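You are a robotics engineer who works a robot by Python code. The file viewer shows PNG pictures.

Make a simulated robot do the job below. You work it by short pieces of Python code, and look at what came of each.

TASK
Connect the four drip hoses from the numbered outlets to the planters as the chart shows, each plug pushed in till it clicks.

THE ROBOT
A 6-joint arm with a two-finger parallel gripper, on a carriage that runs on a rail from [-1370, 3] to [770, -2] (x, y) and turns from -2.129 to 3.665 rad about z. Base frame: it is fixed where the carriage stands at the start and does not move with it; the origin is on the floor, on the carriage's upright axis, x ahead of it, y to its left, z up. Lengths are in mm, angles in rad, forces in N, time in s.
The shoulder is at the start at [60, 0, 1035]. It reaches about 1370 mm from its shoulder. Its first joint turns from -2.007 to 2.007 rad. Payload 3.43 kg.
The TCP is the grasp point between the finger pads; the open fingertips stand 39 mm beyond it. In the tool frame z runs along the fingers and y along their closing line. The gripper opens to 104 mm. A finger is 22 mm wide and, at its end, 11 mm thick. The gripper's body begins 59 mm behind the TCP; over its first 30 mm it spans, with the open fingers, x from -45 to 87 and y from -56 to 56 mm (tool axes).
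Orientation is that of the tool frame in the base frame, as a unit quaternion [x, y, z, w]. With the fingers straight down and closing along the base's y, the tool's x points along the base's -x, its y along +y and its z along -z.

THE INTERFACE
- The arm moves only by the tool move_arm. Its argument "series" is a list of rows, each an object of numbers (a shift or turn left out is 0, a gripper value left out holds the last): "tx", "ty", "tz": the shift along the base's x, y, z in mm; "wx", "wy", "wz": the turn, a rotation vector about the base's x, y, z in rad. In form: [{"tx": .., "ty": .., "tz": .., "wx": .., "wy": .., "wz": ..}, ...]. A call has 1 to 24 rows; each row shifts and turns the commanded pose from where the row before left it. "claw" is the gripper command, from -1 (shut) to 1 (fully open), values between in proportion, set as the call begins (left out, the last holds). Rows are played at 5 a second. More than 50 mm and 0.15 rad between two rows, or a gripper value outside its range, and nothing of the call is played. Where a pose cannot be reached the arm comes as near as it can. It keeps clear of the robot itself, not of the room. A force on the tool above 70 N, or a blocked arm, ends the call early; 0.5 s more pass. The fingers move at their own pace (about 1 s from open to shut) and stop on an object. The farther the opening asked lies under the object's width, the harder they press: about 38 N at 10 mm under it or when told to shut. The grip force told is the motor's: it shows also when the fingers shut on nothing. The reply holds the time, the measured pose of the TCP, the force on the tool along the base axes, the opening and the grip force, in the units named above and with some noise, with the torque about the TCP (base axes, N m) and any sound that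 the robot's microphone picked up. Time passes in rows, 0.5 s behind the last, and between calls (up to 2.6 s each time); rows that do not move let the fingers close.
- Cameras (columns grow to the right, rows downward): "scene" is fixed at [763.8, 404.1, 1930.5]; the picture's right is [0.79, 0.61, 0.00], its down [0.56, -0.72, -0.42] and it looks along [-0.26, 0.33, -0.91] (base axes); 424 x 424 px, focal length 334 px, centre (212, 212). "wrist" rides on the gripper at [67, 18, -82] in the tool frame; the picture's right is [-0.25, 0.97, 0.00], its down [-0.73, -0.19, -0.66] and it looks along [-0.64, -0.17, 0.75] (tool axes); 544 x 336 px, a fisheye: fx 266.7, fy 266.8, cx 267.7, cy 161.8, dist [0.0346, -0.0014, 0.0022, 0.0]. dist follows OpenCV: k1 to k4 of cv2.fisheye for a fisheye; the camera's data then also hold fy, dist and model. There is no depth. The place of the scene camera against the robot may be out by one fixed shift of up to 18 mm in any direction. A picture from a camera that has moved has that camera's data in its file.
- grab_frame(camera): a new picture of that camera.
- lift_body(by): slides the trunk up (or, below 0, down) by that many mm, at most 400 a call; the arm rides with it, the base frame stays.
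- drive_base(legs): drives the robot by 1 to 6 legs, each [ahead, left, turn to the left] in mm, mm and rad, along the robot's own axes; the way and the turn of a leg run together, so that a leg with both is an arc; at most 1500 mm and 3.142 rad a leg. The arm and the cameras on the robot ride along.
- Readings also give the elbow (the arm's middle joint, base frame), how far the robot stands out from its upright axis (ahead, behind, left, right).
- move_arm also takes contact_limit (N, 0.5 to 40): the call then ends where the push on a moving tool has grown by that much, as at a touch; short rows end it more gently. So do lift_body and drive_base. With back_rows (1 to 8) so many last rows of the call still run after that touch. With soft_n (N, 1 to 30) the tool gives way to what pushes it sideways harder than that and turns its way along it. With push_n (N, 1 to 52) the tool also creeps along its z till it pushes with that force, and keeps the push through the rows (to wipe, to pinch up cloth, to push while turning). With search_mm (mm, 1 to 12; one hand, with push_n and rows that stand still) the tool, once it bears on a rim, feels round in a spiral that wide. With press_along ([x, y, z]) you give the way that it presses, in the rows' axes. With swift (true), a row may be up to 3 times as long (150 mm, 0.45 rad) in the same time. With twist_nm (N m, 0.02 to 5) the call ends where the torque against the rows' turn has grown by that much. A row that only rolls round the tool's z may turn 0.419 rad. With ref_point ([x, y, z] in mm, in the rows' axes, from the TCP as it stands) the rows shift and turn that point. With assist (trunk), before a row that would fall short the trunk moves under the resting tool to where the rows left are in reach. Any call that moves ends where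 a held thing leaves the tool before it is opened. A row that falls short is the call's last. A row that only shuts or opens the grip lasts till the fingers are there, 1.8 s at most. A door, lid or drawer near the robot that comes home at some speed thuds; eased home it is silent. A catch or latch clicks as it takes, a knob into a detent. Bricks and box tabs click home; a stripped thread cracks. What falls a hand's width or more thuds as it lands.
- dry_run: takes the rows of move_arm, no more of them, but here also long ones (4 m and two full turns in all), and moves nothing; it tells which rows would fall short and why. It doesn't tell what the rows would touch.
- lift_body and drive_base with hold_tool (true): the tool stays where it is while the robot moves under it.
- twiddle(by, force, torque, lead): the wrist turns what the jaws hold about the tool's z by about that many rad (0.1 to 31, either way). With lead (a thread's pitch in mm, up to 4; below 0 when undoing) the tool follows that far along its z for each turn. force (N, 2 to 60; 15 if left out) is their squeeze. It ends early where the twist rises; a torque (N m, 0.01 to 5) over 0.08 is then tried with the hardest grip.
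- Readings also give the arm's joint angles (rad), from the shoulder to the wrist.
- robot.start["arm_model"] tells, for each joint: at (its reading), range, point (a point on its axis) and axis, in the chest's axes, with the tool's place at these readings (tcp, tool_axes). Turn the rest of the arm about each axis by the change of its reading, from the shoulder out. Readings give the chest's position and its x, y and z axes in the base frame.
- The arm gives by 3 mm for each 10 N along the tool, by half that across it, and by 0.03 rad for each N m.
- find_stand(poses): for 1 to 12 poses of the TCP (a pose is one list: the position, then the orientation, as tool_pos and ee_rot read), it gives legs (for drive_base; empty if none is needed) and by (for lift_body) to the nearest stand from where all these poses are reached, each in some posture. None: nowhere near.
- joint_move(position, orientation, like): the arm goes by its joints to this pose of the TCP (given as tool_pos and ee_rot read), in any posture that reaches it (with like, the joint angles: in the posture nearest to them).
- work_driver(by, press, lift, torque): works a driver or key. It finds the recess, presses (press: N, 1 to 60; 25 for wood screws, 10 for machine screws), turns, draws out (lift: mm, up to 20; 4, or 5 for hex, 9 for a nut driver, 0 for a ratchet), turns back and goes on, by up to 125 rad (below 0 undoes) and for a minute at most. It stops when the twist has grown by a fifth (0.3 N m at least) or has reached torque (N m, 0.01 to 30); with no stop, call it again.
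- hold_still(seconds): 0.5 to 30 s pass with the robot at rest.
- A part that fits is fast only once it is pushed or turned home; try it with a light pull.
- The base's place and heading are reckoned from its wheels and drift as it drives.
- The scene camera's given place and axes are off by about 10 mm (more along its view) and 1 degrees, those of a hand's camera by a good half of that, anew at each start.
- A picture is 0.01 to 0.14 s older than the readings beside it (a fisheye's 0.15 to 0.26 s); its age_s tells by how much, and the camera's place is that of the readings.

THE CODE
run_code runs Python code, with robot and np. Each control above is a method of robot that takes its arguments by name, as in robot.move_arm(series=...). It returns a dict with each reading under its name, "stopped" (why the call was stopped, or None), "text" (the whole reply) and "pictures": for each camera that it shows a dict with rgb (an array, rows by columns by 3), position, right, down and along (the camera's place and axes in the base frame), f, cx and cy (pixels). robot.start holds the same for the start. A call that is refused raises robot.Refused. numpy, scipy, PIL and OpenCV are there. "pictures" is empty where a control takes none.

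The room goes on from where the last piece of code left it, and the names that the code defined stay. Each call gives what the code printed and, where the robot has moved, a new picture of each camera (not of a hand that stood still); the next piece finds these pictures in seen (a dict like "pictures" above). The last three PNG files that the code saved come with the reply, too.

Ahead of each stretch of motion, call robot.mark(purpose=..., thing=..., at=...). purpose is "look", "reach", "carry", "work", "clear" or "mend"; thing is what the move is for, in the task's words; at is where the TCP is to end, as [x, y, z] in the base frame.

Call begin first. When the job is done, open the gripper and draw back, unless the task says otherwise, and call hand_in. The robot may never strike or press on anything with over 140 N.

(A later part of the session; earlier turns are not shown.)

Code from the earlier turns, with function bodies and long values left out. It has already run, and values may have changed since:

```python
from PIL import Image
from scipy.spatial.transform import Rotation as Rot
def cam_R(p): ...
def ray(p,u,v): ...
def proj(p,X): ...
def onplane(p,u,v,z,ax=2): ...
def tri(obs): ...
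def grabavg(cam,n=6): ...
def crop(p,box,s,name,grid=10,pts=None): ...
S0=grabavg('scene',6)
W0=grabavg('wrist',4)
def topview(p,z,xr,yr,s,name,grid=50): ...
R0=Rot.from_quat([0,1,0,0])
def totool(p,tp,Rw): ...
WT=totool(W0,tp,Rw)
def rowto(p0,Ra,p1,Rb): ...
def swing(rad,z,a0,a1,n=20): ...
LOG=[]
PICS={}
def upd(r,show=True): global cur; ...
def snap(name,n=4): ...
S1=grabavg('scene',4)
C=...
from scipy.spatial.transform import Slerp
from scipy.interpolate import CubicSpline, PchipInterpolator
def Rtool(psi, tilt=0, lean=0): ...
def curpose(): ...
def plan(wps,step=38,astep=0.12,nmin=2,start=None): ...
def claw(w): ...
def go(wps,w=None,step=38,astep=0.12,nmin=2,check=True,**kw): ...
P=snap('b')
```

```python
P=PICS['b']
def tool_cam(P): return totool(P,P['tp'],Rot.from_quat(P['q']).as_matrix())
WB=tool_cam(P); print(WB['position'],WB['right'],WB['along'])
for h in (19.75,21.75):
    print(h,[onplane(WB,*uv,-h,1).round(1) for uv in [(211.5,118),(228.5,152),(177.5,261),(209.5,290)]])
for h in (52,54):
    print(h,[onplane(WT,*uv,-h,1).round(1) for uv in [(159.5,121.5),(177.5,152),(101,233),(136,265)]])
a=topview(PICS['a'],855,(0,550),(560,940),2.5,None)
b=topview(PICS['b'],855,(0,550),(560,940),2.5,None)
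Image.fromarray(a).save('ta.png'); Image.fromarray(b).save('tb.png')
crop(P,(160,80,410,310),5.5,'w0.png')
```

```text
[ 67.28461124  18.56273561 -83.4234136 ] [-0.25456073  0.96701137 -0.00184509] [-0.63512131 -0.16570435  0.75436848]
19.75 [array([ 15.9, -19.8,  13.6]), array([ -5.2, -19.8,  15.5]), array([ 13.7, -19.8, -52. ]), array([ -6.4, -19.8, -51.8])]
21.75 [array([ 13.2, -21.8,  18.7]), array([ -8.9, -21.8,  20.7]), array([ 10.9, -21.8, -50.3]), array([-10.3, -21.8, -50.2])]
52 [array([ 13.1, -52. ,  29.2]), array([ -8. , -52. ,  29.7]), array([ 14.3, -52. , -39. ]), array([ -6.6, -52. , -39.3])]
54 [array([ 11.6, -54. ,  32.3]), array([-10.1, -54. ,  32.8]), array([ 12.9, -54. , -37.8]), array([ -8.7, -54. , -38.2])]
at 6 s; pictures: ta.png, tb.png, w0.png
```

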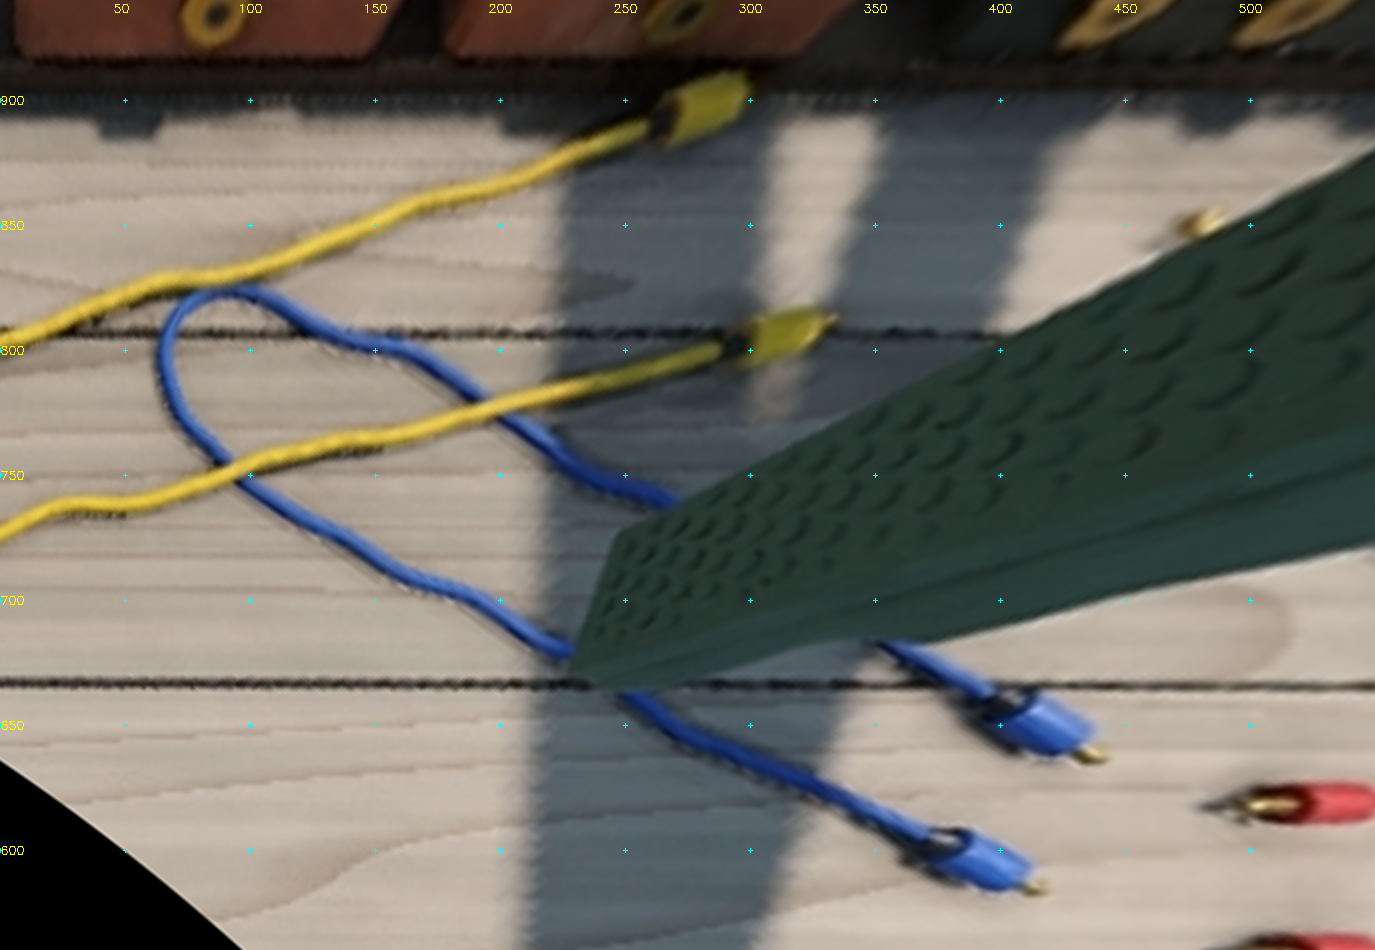

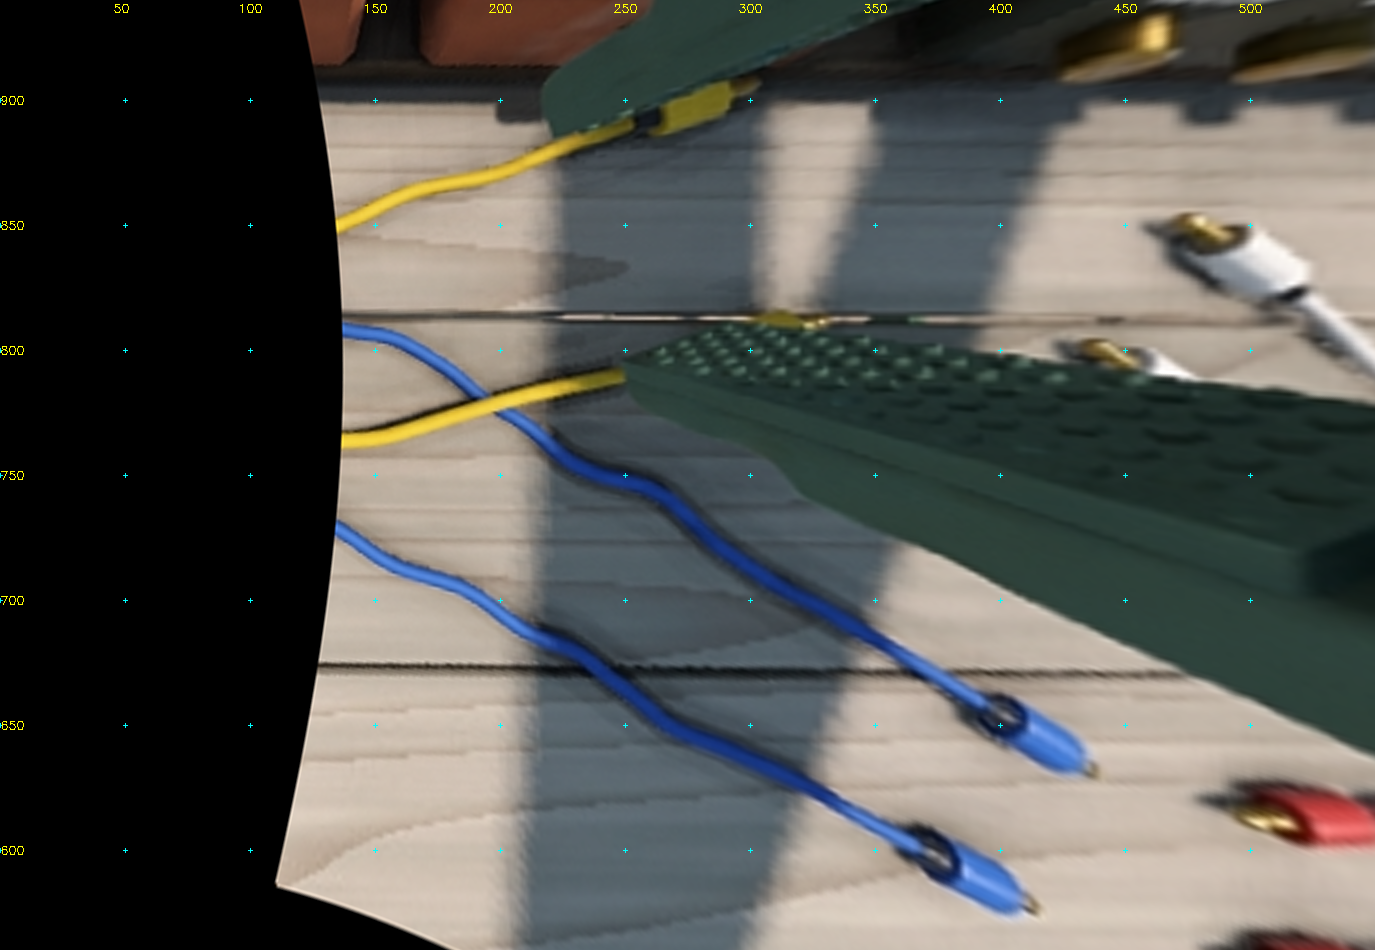

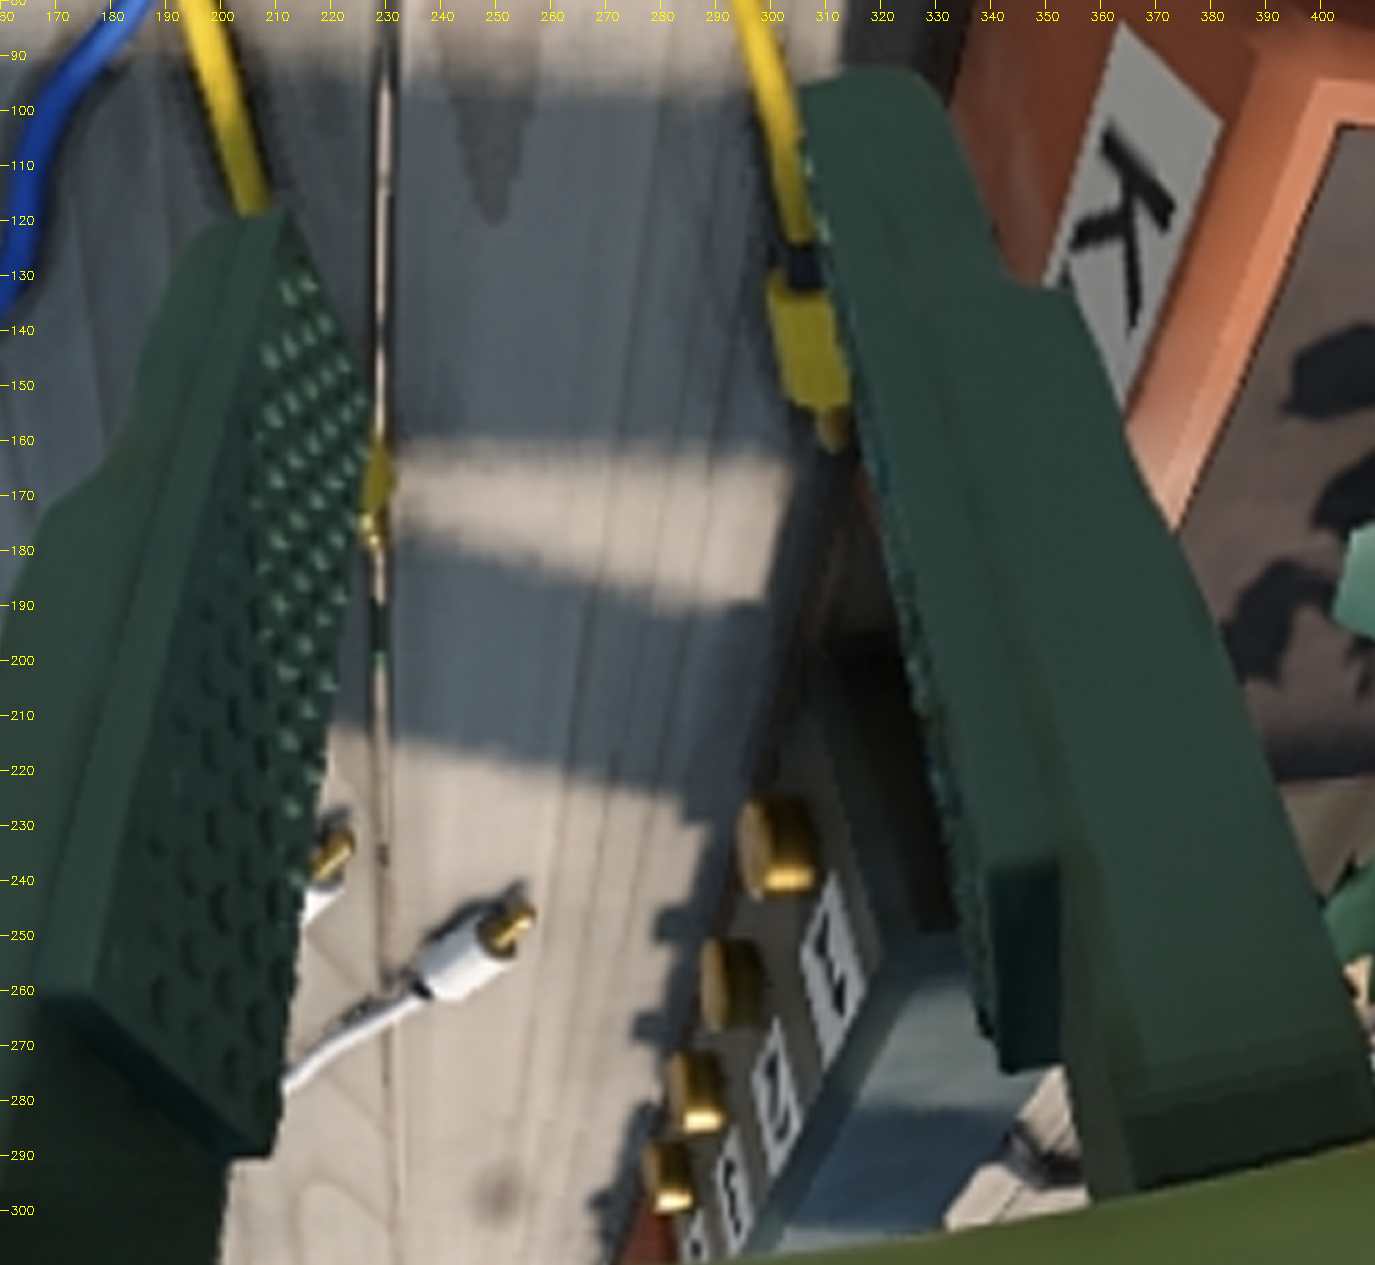

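```python
for i in range(4):
    r=robot.grab_frame(camera='wrist'); p=r['pictures']['wrist']
    print({k:v for k,v in r.items() if k!='pictures'},p['position'],p['right'],p['along'],p['age_s'])
print(cur['pictures']['wrist']['position'],seen['wrist']['position'])
print(cur['text'])
am=robot.start['arm_model']
def fk(r):
    q=np.array(r['joint angles'])-np.array(am['at'])
    Rm=np.eye(3); t=np.zeros(3)
    for qi,pt,ax in zip(q,am['point'],am['axis']):
        ax=np.array(ax); 
        if np.linalg.norm(ax)<0.5: continue
        Ri=Rot.from_rotvec(ax/np.linalg.norm(ax)*qi).as_matrix(); pt=np.array(pt)
        t=Rm@(pt-Ri@pt)+t; Rm=Rm@Ri
    X=Rm@np.array(am['tcp'])+t; A=np.array(r['chest axes']).T
    return A@X+np.array(r['chest position']), A@Rm@np.array(am['tool_axes']).T
for r in [robot.start]+LOG: print(fk(r)[0].round(1),r['tool_pos'])
```

```text
{'stopped': None, 'text': 'taken', 'taken': ''} [ 116.6  815.7 1084.3] [-0.0887  0.9908  0.1018] [ 0.6266  0.135  -0.7675] 0.177
{'stopped': None, 'text': 'taken', 'taken': ''} [ 116.6  815.7 1084.3] [-0.0887  0.9908  0.1018] [ 0.6266  0.135  -0.7675] 0.177
{'stopped': None, 'text': 'taken', 'taken': ''} [ 116.6  815.7 1084.3] [-0.0887  0.9908  0.1018] [ 0.6266  0.135  -0.7675] 0.177
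{'stopped': None, 'text': 'taken', 'taken': ''} [ 116.6  815.7 1084.3] [-0.0887  0.9908  0.1018] [ 0.6266  0.135  -0.7675] 0.177
Traceback (most recent call last):
  File "code15", line 5, in <module>
    print(cur['pictures']['wrist']['position'],seen['wrist']['position'])
          ~~~~~~~~~~~~~~~^^^^^^^^^
KeyError: 'wrist'
at 6 s; pictures: none, as the robot has not moved
```

```python
print(cur['pictures'].keys(), seen['wrist']['position'])
print(cur['text'])
am=robot.start['arm_model']
def fk(r):
    q=np.array(r['joint angles'])-np.array(am['at'])
    Rm=np.eye(3); t=np.zeros(3)
    for qi,pt,ax in zip(q,am['point'],am['axis']):
        ax=np.array(ax); 
        if np.linalg.norm(ax)<0.5: continue
        Ri=Rot.from_rotvec(ax/np.linalg.norm(ax)*qi).as_matrix(); pt=np.array(pt)
        t=Rm@(pt-Ri@pt)+t; Rm=Rm@Ri
    X=Rm@np.array(am['tcp'])+t; A=np.array(r['chest axes']).T
    return A@X+np.array(r['chest position']), A@Rm@np.array(am['tool_axes']).T
for r in [robot.start]+LOG: print(fk(r)[0].round(1),r['tool_pos'])
for k,p in PICS.items():
    w=tool_cam(p); print(k,w['position'].round(2),w['right'].round(4),w['down'].round(4),w['along'].round(4))
print(WT['position'].round(2),WT['right'].round(4),WT['down'].round(4),WT['along'].round(4))
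```

```text
dict_keys([]) [ 116.6  815.7 1084.3]
time_s: 5.9
tool_pos: [183.2, 829.4, 999.4]
ee_rot: [-0.173, 0.984, 0.051, -0.009]
contact_force: [0.3, -0.3, -0.6]
moment: [0.01, -0.01, -0.01]
width: 39.5
grip_force: 0.1
joint angles: [-0.127, 0.658, 0.0, 1.841, 0.108, 0.557, 0.911]
elbow: [124.6, 506.2, 1554.5]
joints allow a turn about the tool's z of: [2.094, -3.84]
trunk travel left (down, up): [-650.0, 340.0]
robot x, y, heading: [0.3, -0.2, 1.224]
stands out: [896.0, 671.0, 1551.0, 986.0]
chest position: [-0.2, -0.5, 1034.4]
chest axes: [[0.3423, 0.9396, 0.0003], [-0.9396, 0.3423, -0.0001], [-0.0001, -0.0002, 1.0]]
[ 626.4  199.5 1085.4] [625.5, 198.7, 1085.8]
[  27.2  656.7 1085.5] [28.3, 656.8, 1085.2]
[182.7 829.4 998.5] [183.2, 829.4, 999.4]
a [ 67.18  17.71 -82.43] [-0.2536  0.9673 -0.0015] [-0.7304 -0.1925 -0.6554] [-0.6343 -0.165   0.7553]
b [ 67.28  18.56 -83.42] [-0.2546  0.967  -0.0018] [-0.7293 -0.1932 -0.6564] [-0.6351 -0.1657  0.7544]
[ 65.86  18.4  -80.57] [-0.253   0.9675 -0.002 ] [-0.7274 -0.1916 -0.659 ] [-0.6378 -0.1652  0.7522]
at 6 s; pictures: none, as the robot has not moved
```

```python
Rg=Rtool(8,0,7); zt=Rg.as_matrix()[:,2]
G=np.array([148,852.,856])
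go([(G-zt*56,Rg)],w=22,step=30)
P=snap('c'); crop(P,(0,0,544,336),2.6,'w0.png',grid=20)
topview(P,855,(60,400),(700,940),4,'tb.png',grid=20)
```

```text
t 7.5 pos [149.1, 844.2, 911.1] psi 8.1 z [-0.021  0.121 -0.992] F [0.8, 0.7, -0.5] M [0.0, 0.0, -0.02] w 21.9 grip 0.1 j1 -0.176 stopped: None
    ["joints allow a turn about the tool's z of: [1.745, -4.189]"]
at 7 s; pictures: scene, wrist, w0.png, tb.png
```

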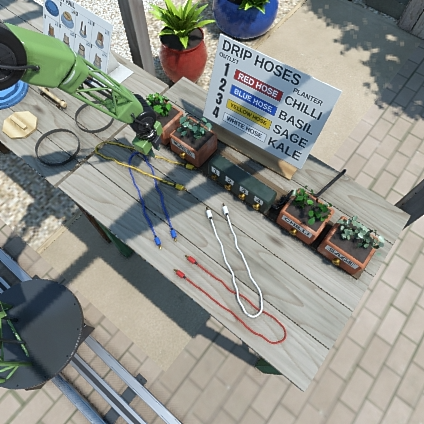

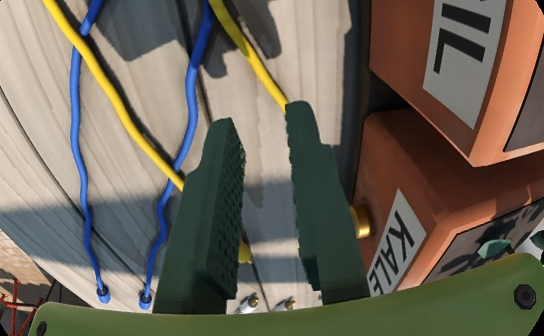

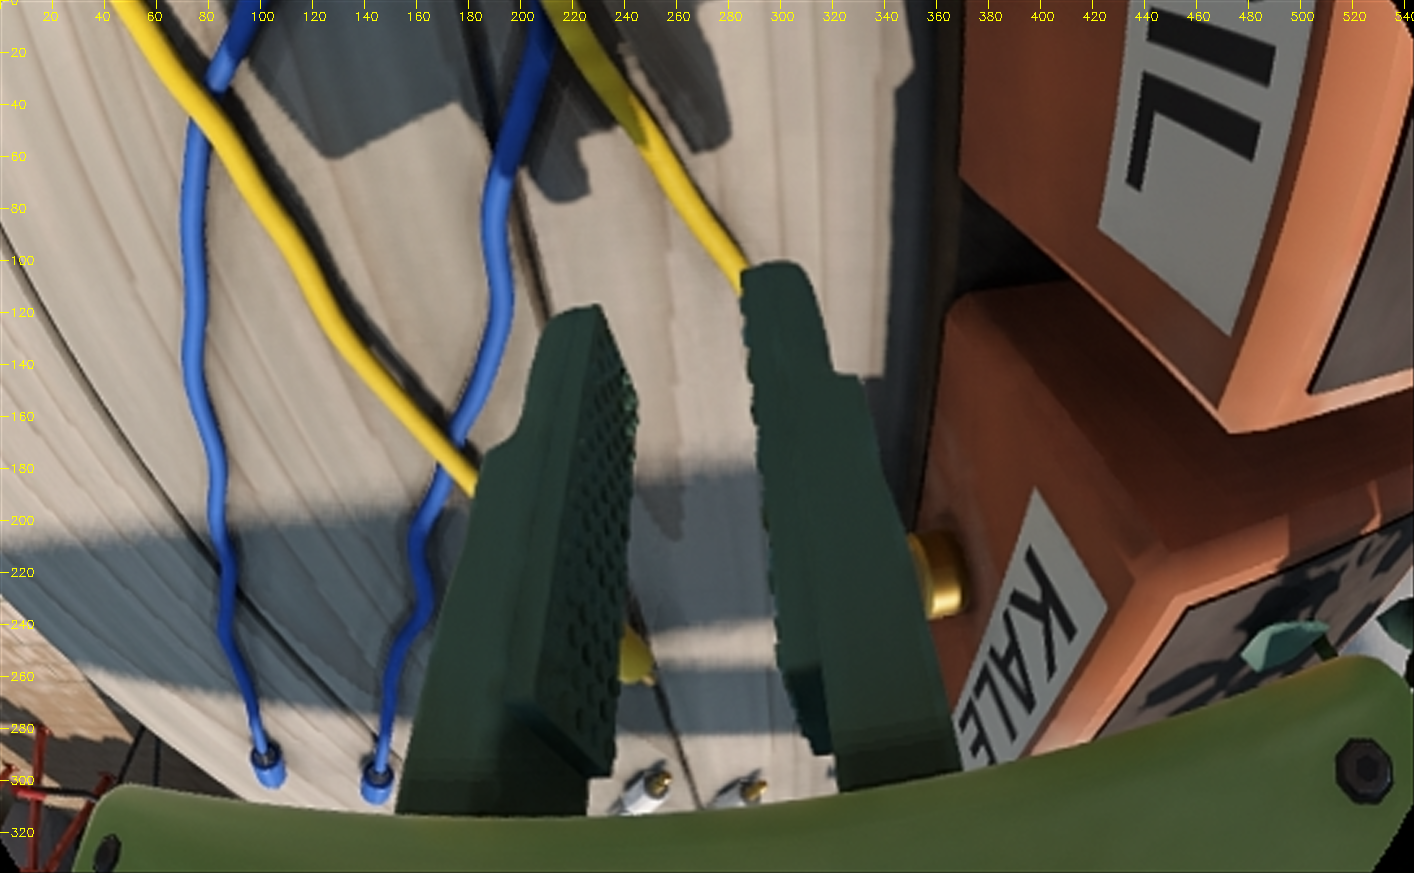

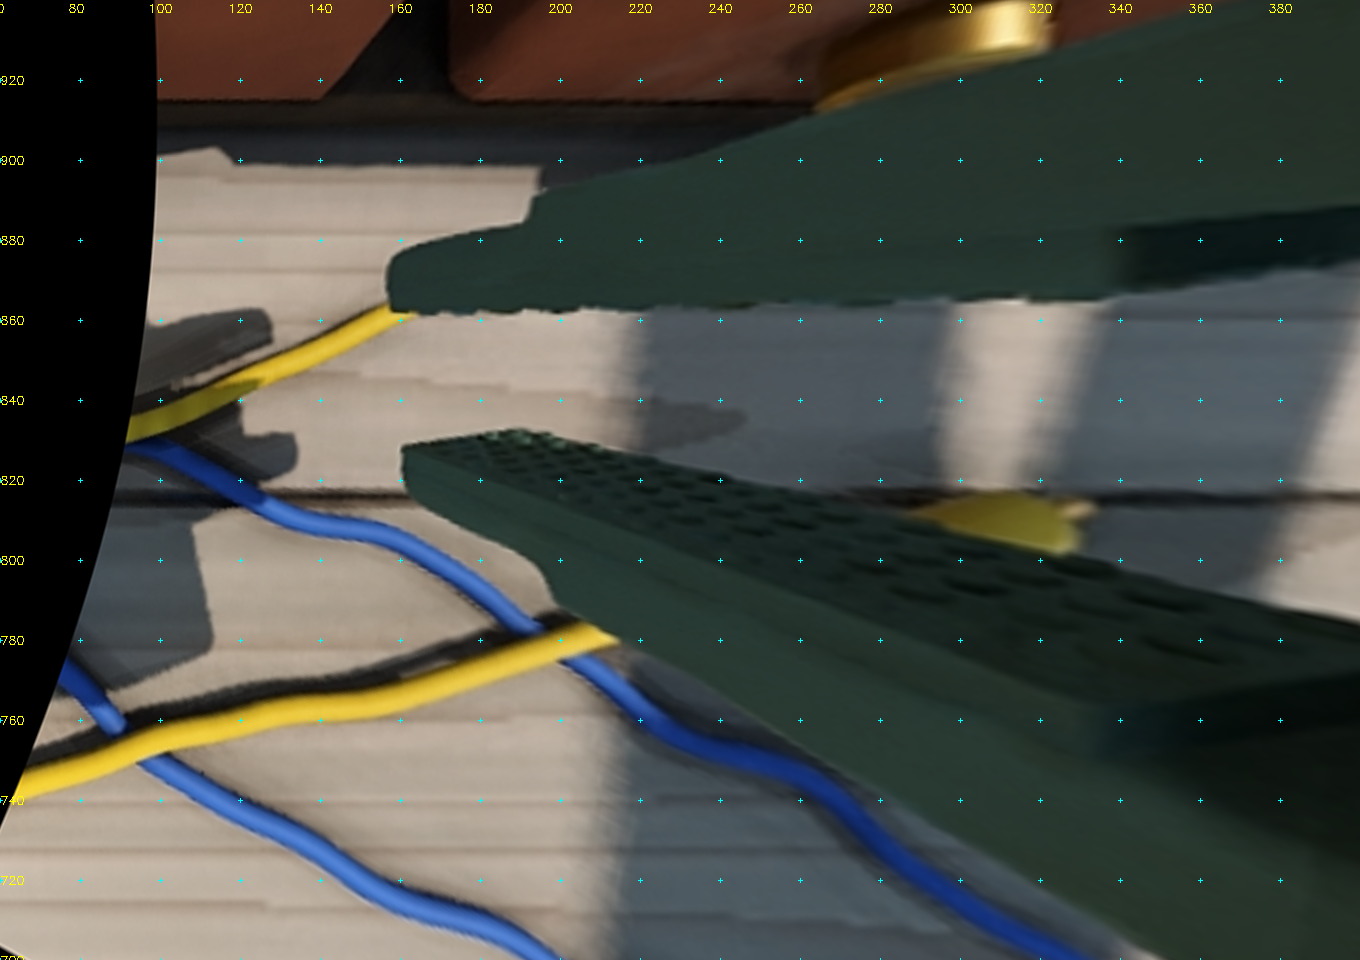

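```python
ms=[tool_cam(p) for p in PICS.values()]+[WT]
MP=np.mean([m['position'] for m in ms],0); MR=Rot.from_matrix([cam_R(m) for m in ms]).mean().as_matrix()
print(MP,MR.T)
def mk(base,pos,Rm):
    q=dict(base); q['position']=pos; q['right'],q['down'],q['along']=Rm[:,0],Rm[:,1],Rm[:,2]; return q
NT=mk(W0,MP,MR)
for w,uvs in [(104,[(159.5,121.5),(368.5,71.5),(101,233),(445,174)]),(40,[(211.5,118),(305.5,96),(177.5,261),(340,238)]),(22,[(230,117),(285,104),(205,271),(301,259)])]:
    print(w,[onplane(NT,*uv,11,0).round(1) for uv in uvs])
crop(PICS['c'],(180,85,340,310),6,'w0.png')
crop(W0,(80,100,200,290),7,'w1.png')
crop(W0,(350,55,470,245),7,'w2.png')
```

```text
[ 66.67166615  18.53886947 -82.58795312] [[-2.53176221e-01  9.67419808e-01 -8.46165659e-04]
 [-7.29169840e-01 -1.91400271e-01 -6.57021522e-01]
 [-6.35777591e-01 -1.65725228e-01  7.53871345e-01]]
104 [array([ 11. , -56.3,  34.1]), array([11. , 54. , 34.8]), array([ 11. , -57.7, -37.4]), array([ 11. ,  54.9, -36.6])]
40 [array([ 11. , -22.9,  22.3]), array([11. , 21.2, 22.3]), array([ 11. , -21.2, -50. ]), array([ 11. ,  21.7, -49.1])]
22 [array([ 11. , -13.3,  18.9]), array([11. , 11.8, 19.1]), array([ 11. , -12.3, -53.5]), array([ 11. ,  11.9, -53. ])]
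at 7 s; pictures: w0.png, w1.png, w2.png
```

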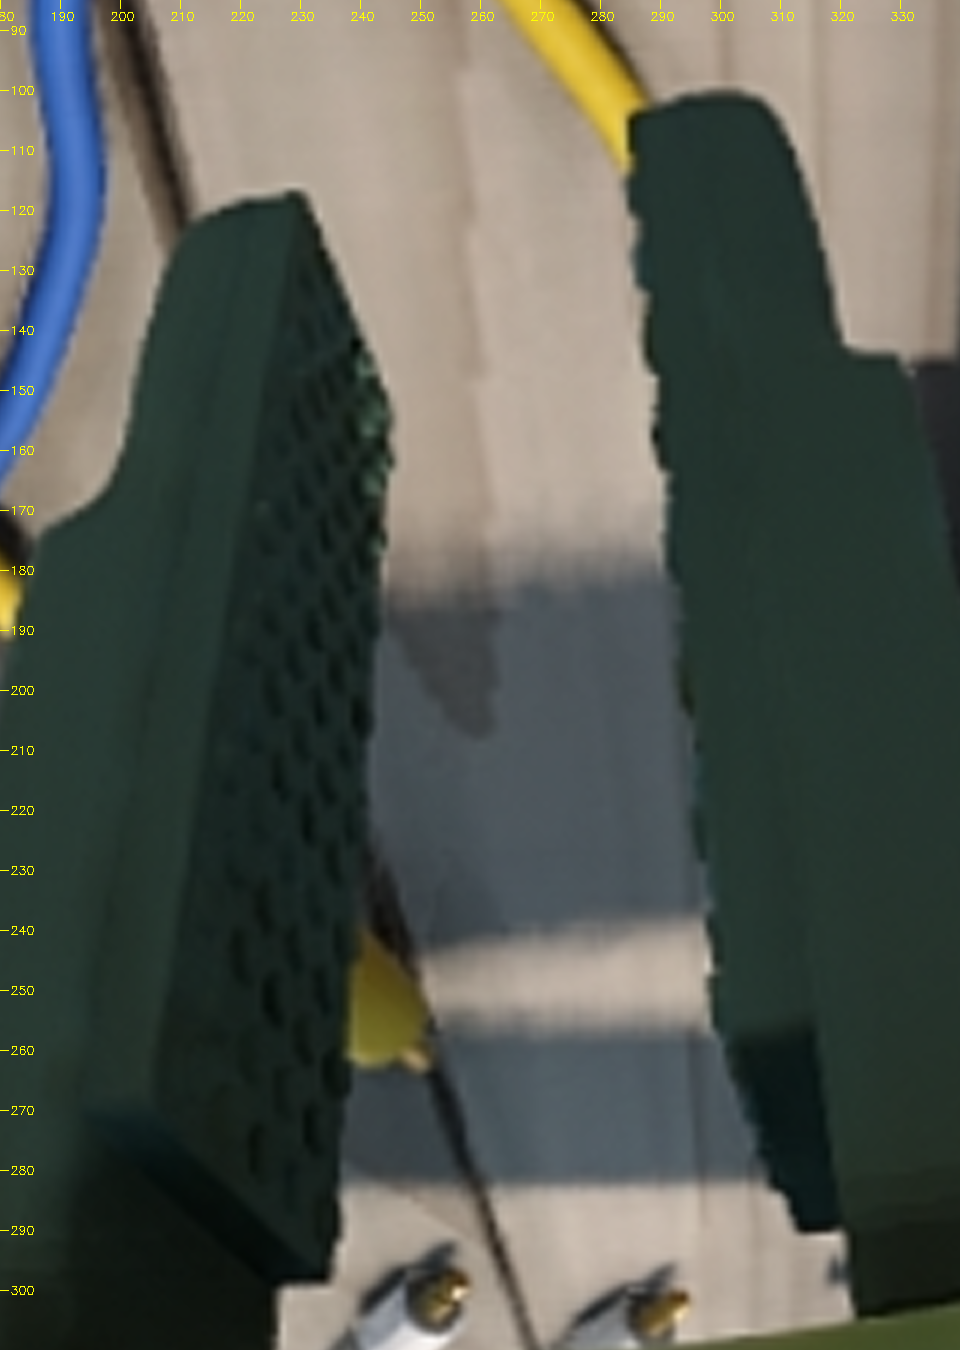

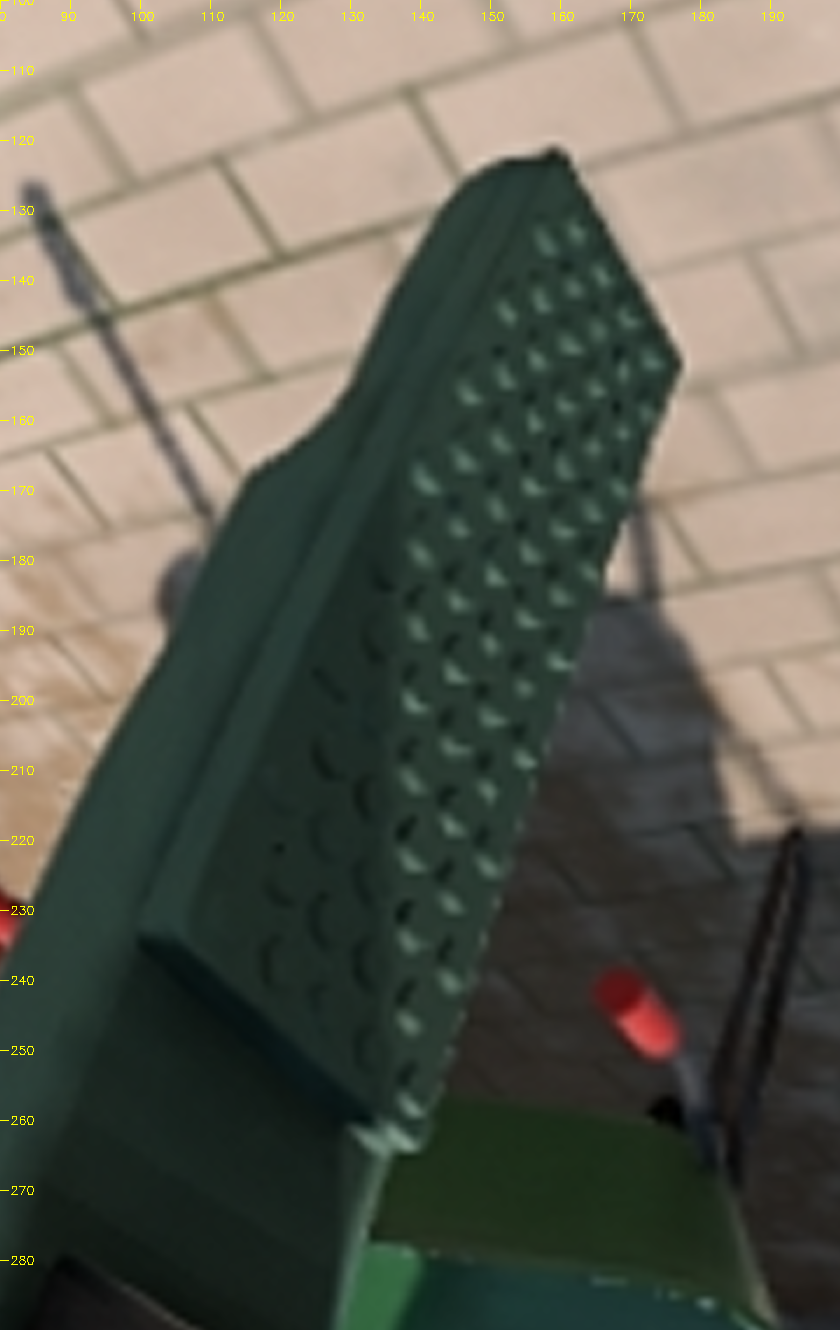

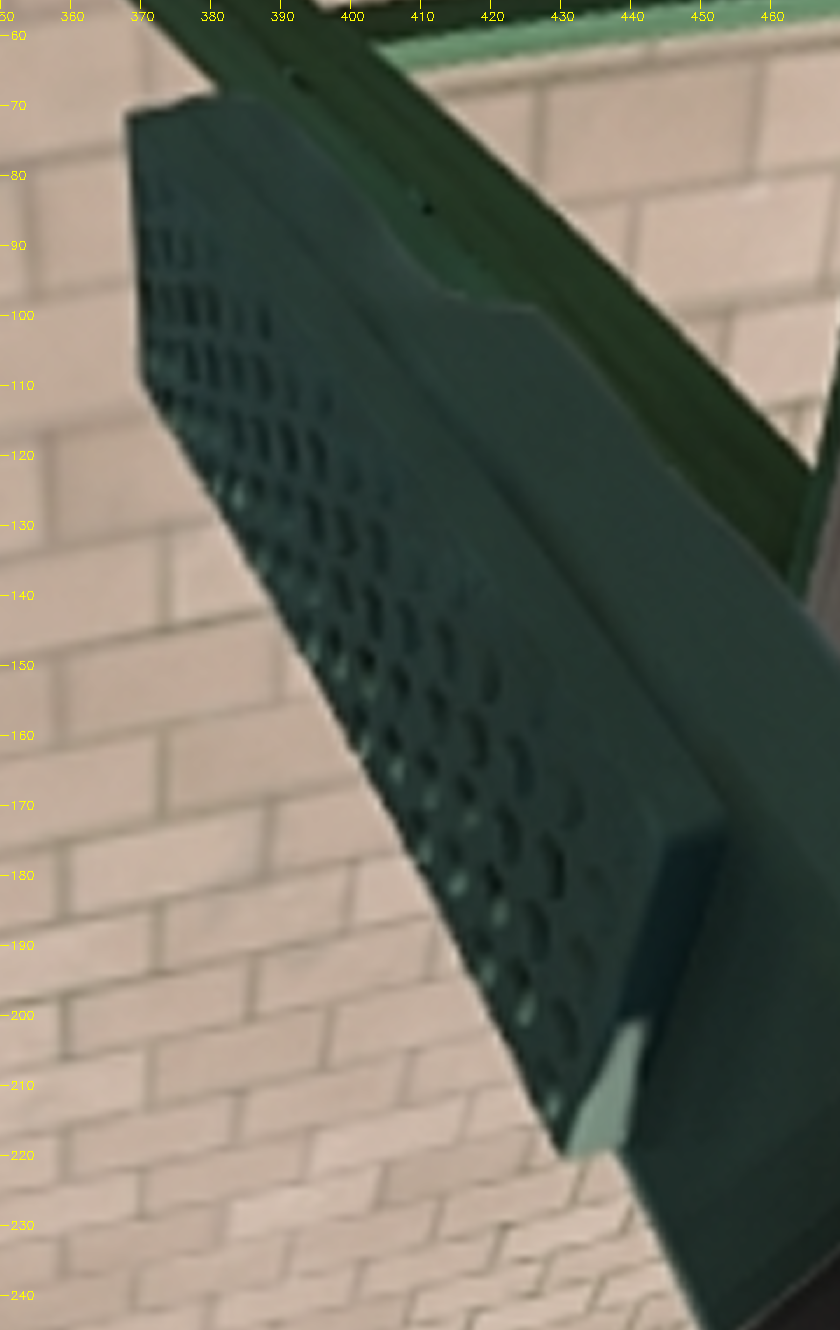

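```python
Rg=Rtool(14,0,5); zt=Rg.as_matrix()[:,2]
G=np.array([133,849.,856])
go([(G-zt*30,Rg)],w=14,step=14,nmin=3)
P=snap('d'); 
topview(P,858,(60,260),(780,930),6,'tb.png',grid=20)
crop(P,(0,0,544,336),2.6,'w0.png',grid=20,pts=proj(P,[G+[0,0,2]]))
```

```text
t 8.7 pos [134.6, 847.7, 887.2] psi 13.8 z [-0.017  0.089 -0.996] F [0.2, -0.8, -0.5] M [-0.02, -0.03, -0.01] w 13.7 grip 0.1 j1 -0.199 stopped: None
    ["joints allow a turn about the tool's z of: [1.92, -4.014]"]
at 9 s; pictures: scene, wrist, tb.png, w0.png
```

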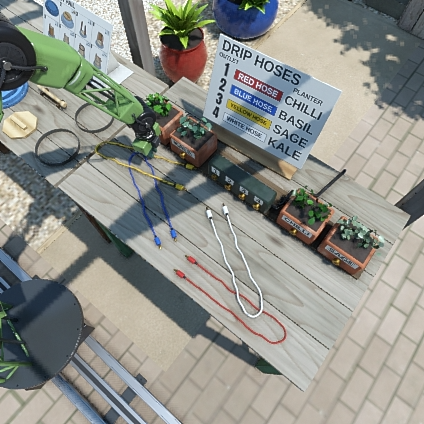

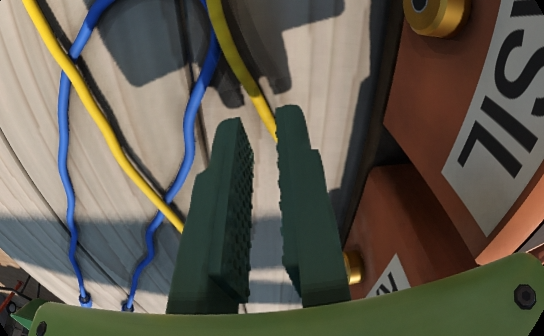

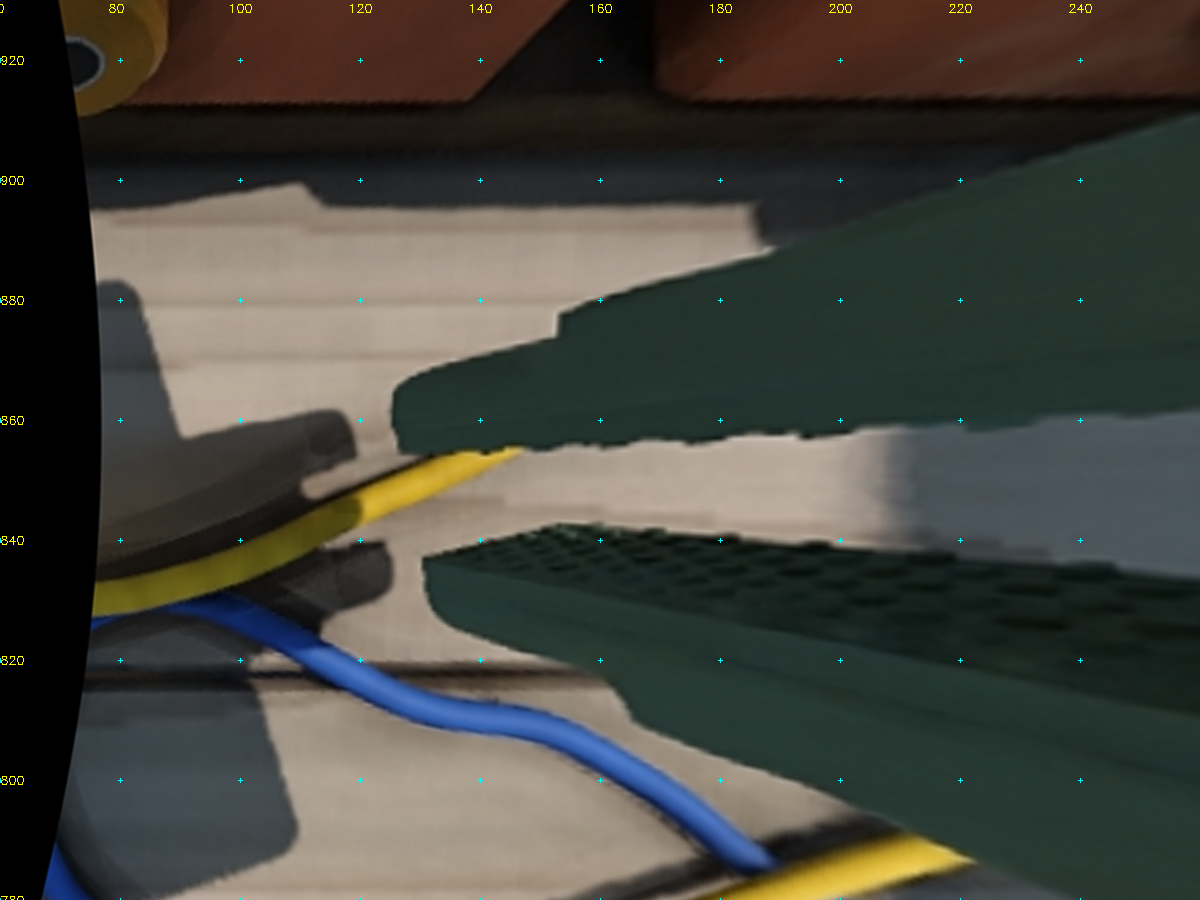

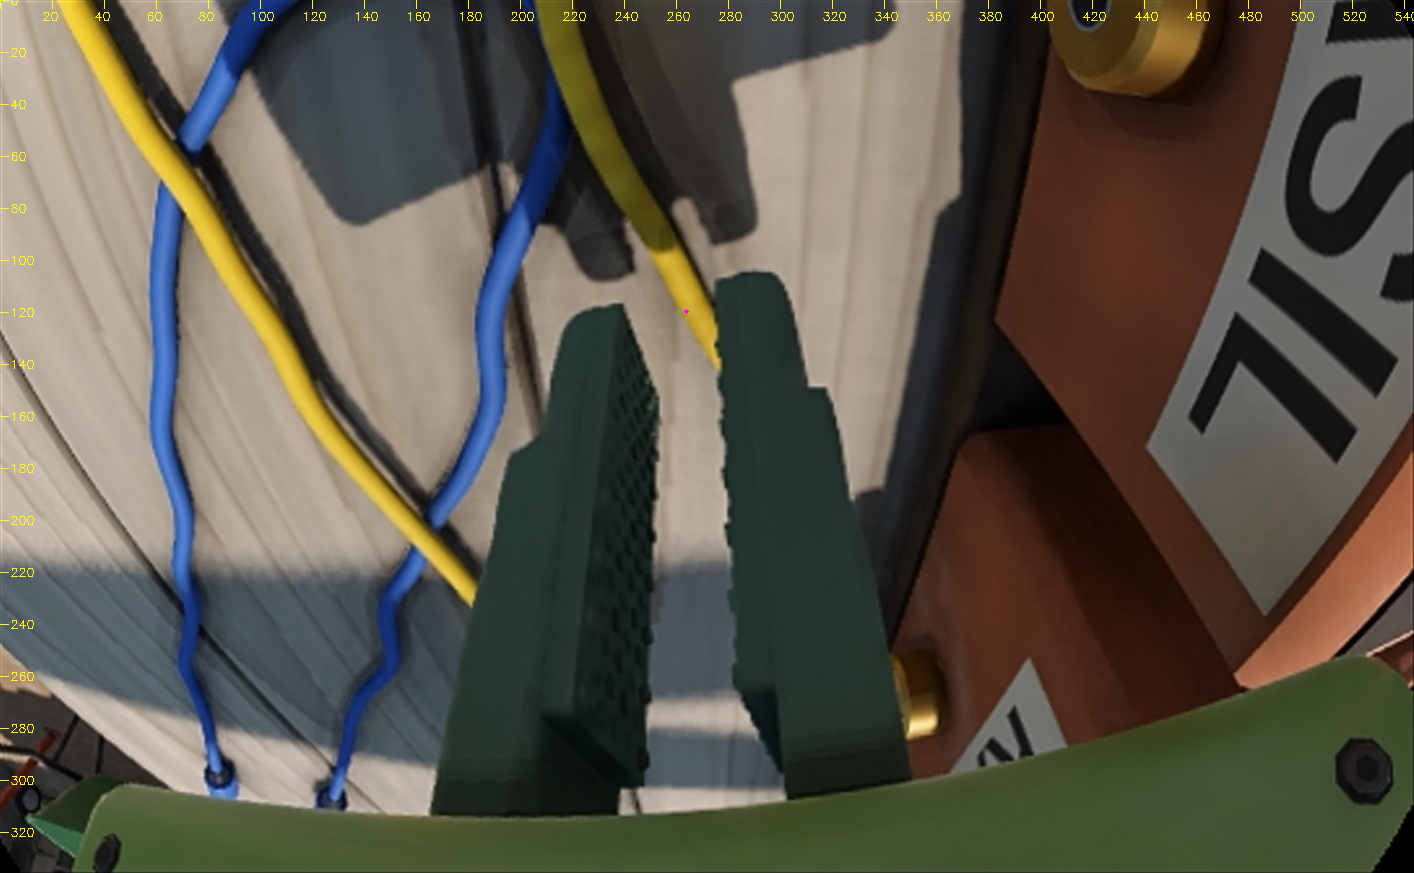

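```python
zt=Rg.as_matrix()[:,2]
def R3(d): return dict(tx=float(d[0]),ty=float(d[1]),tz=float(d[2]))
rows=[R3(zt*4+[0,1.5,0])]+[R3(zt*2.5) for _ in range(7)]
r=upd(robot.move_arm(series=rows,contact_limit=4))
P=snap('e'); crop(P,(150,0,400,250),5,'w0.png',grid=20)
```

```text
t 10.8 pos [133.1, 850.0, 865.8] psi 13.9 z [-0.017  0.088 -0.996] F [0.6, -0.1, 0.3] M [-0.01, -0.01, 0.0] w 13.7 grip 0.0 j1 -0.201 stopped: None
    ["joints allow a turn about the tool's z of: [1.92, -4.014]"]
at 11 s; pictures: scene, wrist, w0.png
```

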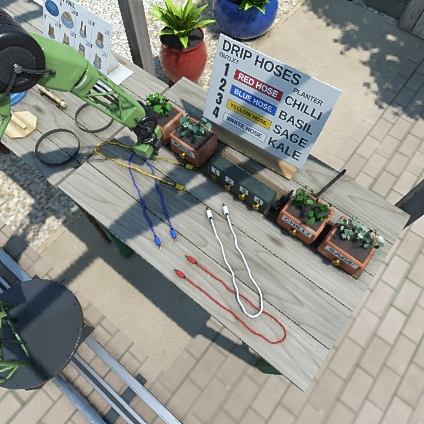

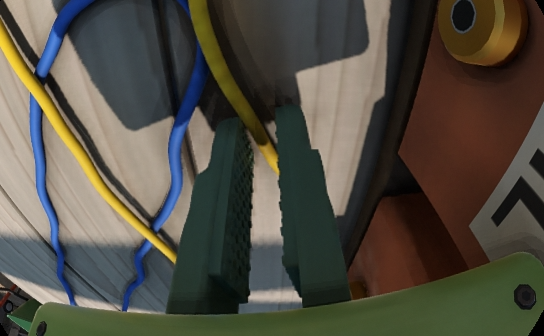

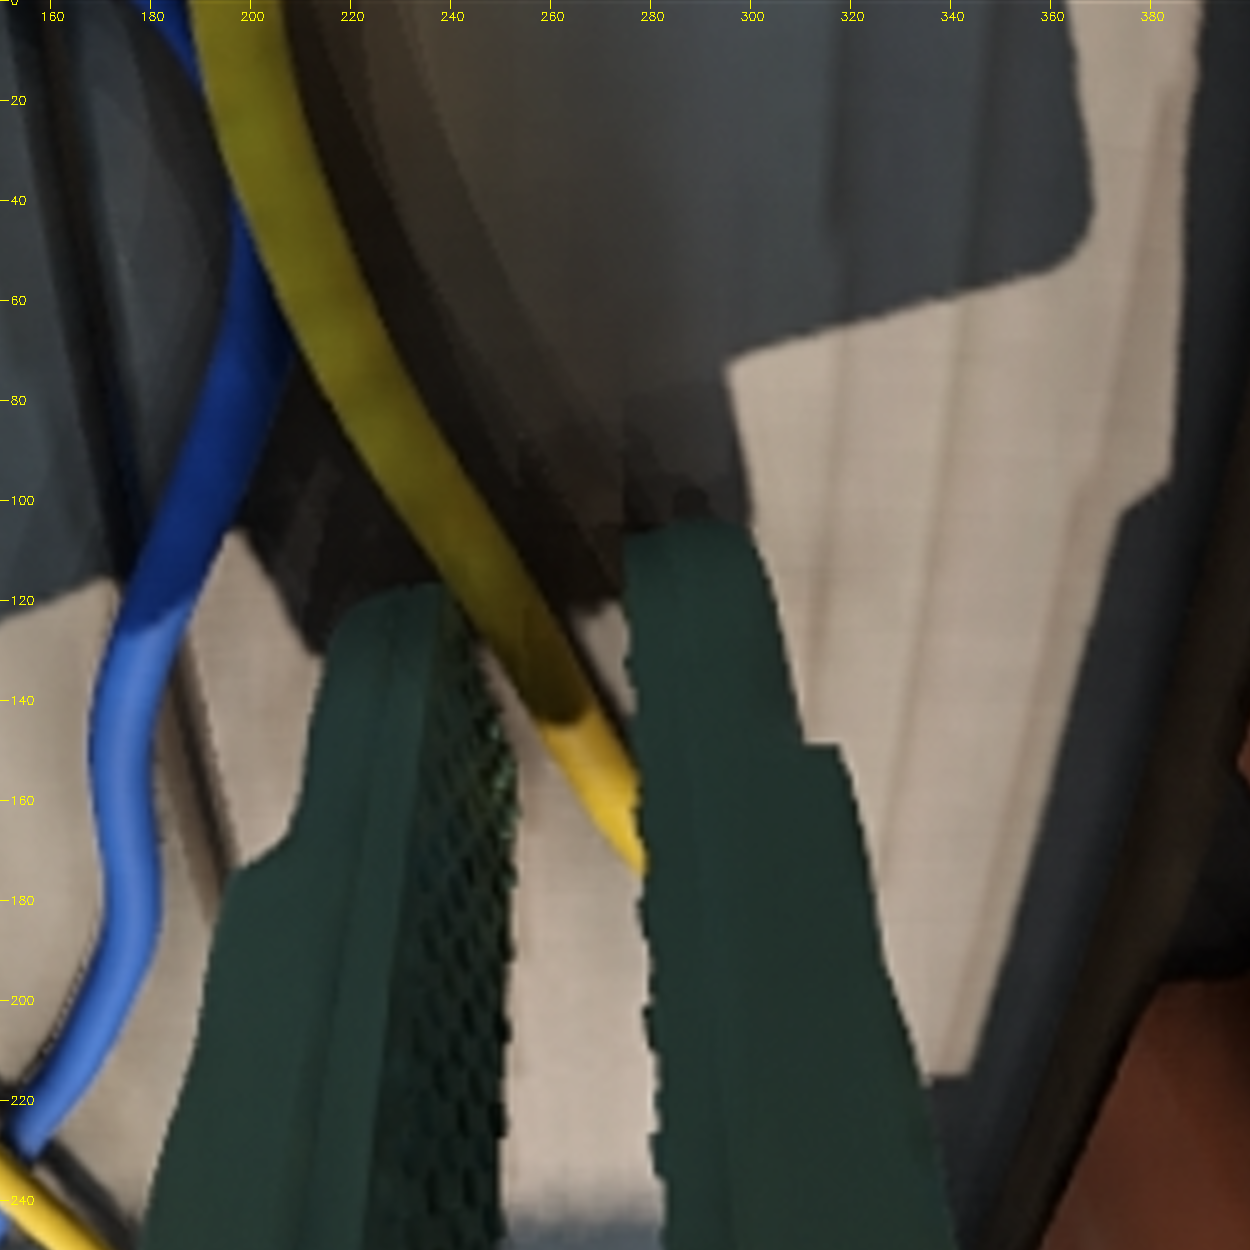

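```python
def tcp_from_cam(p):
    Rt=cam_R(p)@MR.T; U,_,V=np.linalg.svd(Rt); Rt=U@V
    return p['position']-Rt@MP, Rt
print(tcp_from_cam(PICS['e'])[0])
rows=[R3(zt*1.2) for _ in range(5)]
r=upd(robot.move_arm(series=rows,contact_limit=3))
P=snap('f'); print(tcp_from_cam(P)[0]); crop(P,(150,0,400,250),4,'w0.png',grid=20)
```

```text
[133.41679115 849.81503422 865.54683733]
t 12.1 pos [134.0, 850.3, 864.1] psi 13.8 z [-0.017  0.089 -0.996] F [0.2, 0.0, 0.1] M [0.01, -0.04, 0.01] w 13.7 grip 0.0 j1 -0.201 stopped: stopped in row 3: the force on the tool changed by as much as was asked; the commanded pose now lies on the row's line, as far along as the tool got
    ["joints allow a turn about the tool's z of: [1.92, -4.014]", "stopped in row 3: the force on the tool changed by as much as was asked; the commanded pose now lies on the row's line, as far along as the tool got"]
[133.90996075 851.37560961 863.64524148]
at 12 s; pictures: scene, wrist, w0.png
```

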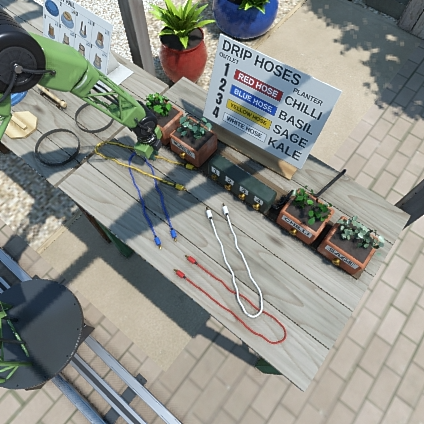

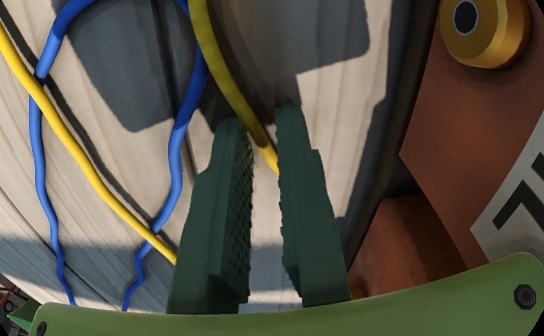

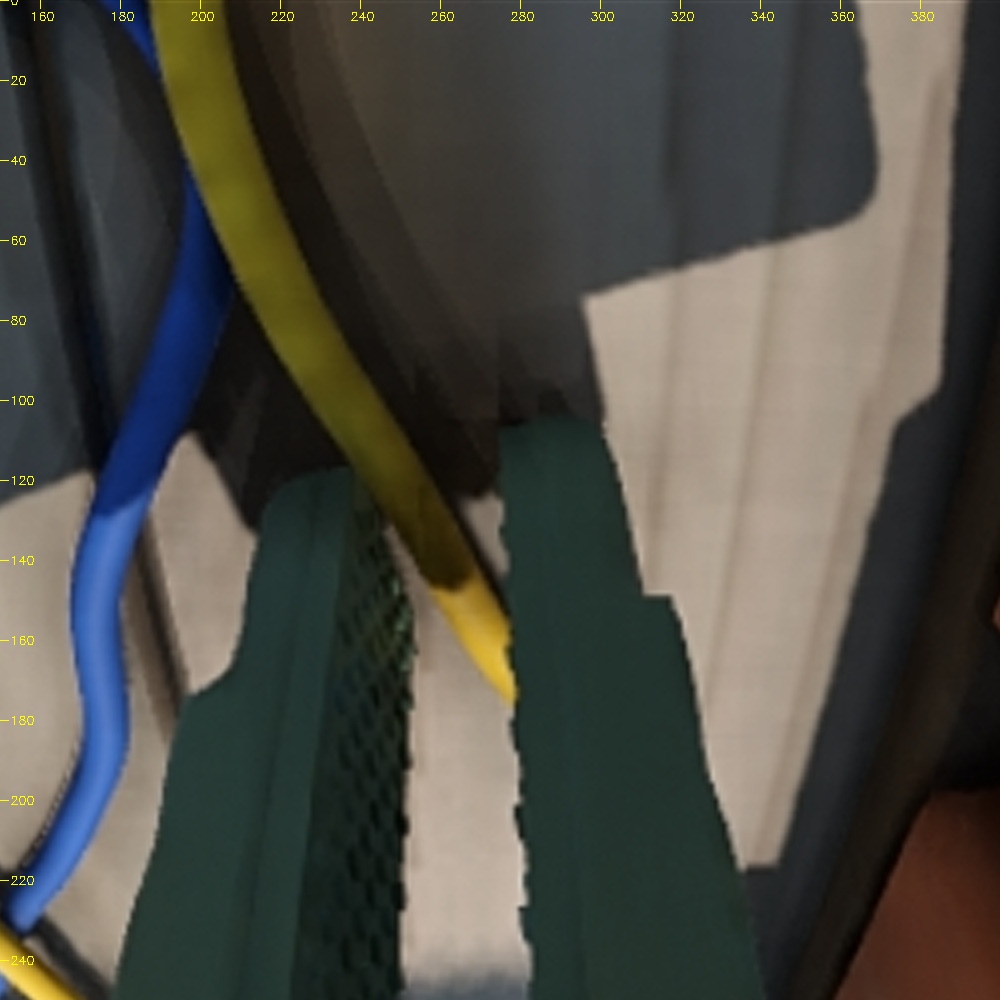

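```python
r=upd(robot.move_arm(series=[R3(zt*0.5),R3(zt*0.5),dict(tx=0)],claw=claw(1.5)))
P=snap('g'); crop(P,(150,0,400,250),4,'w0.png',grid=20)
```

```text
t 13.2 pos [133.9, 851.8, 864.8] psi 13.9 z [-0.017  0.088 -0.996] F [0.6, -0.1, -0.3] M [-0.01, 0.01, 0.01] w 4.7 grip 38.0 j1 -0.201 stopped: None
    ["joints allow a turn about the tool's z of: [1.92, -4.014]"]
at 13 s; pictures: scene, wrist, w0.png
```

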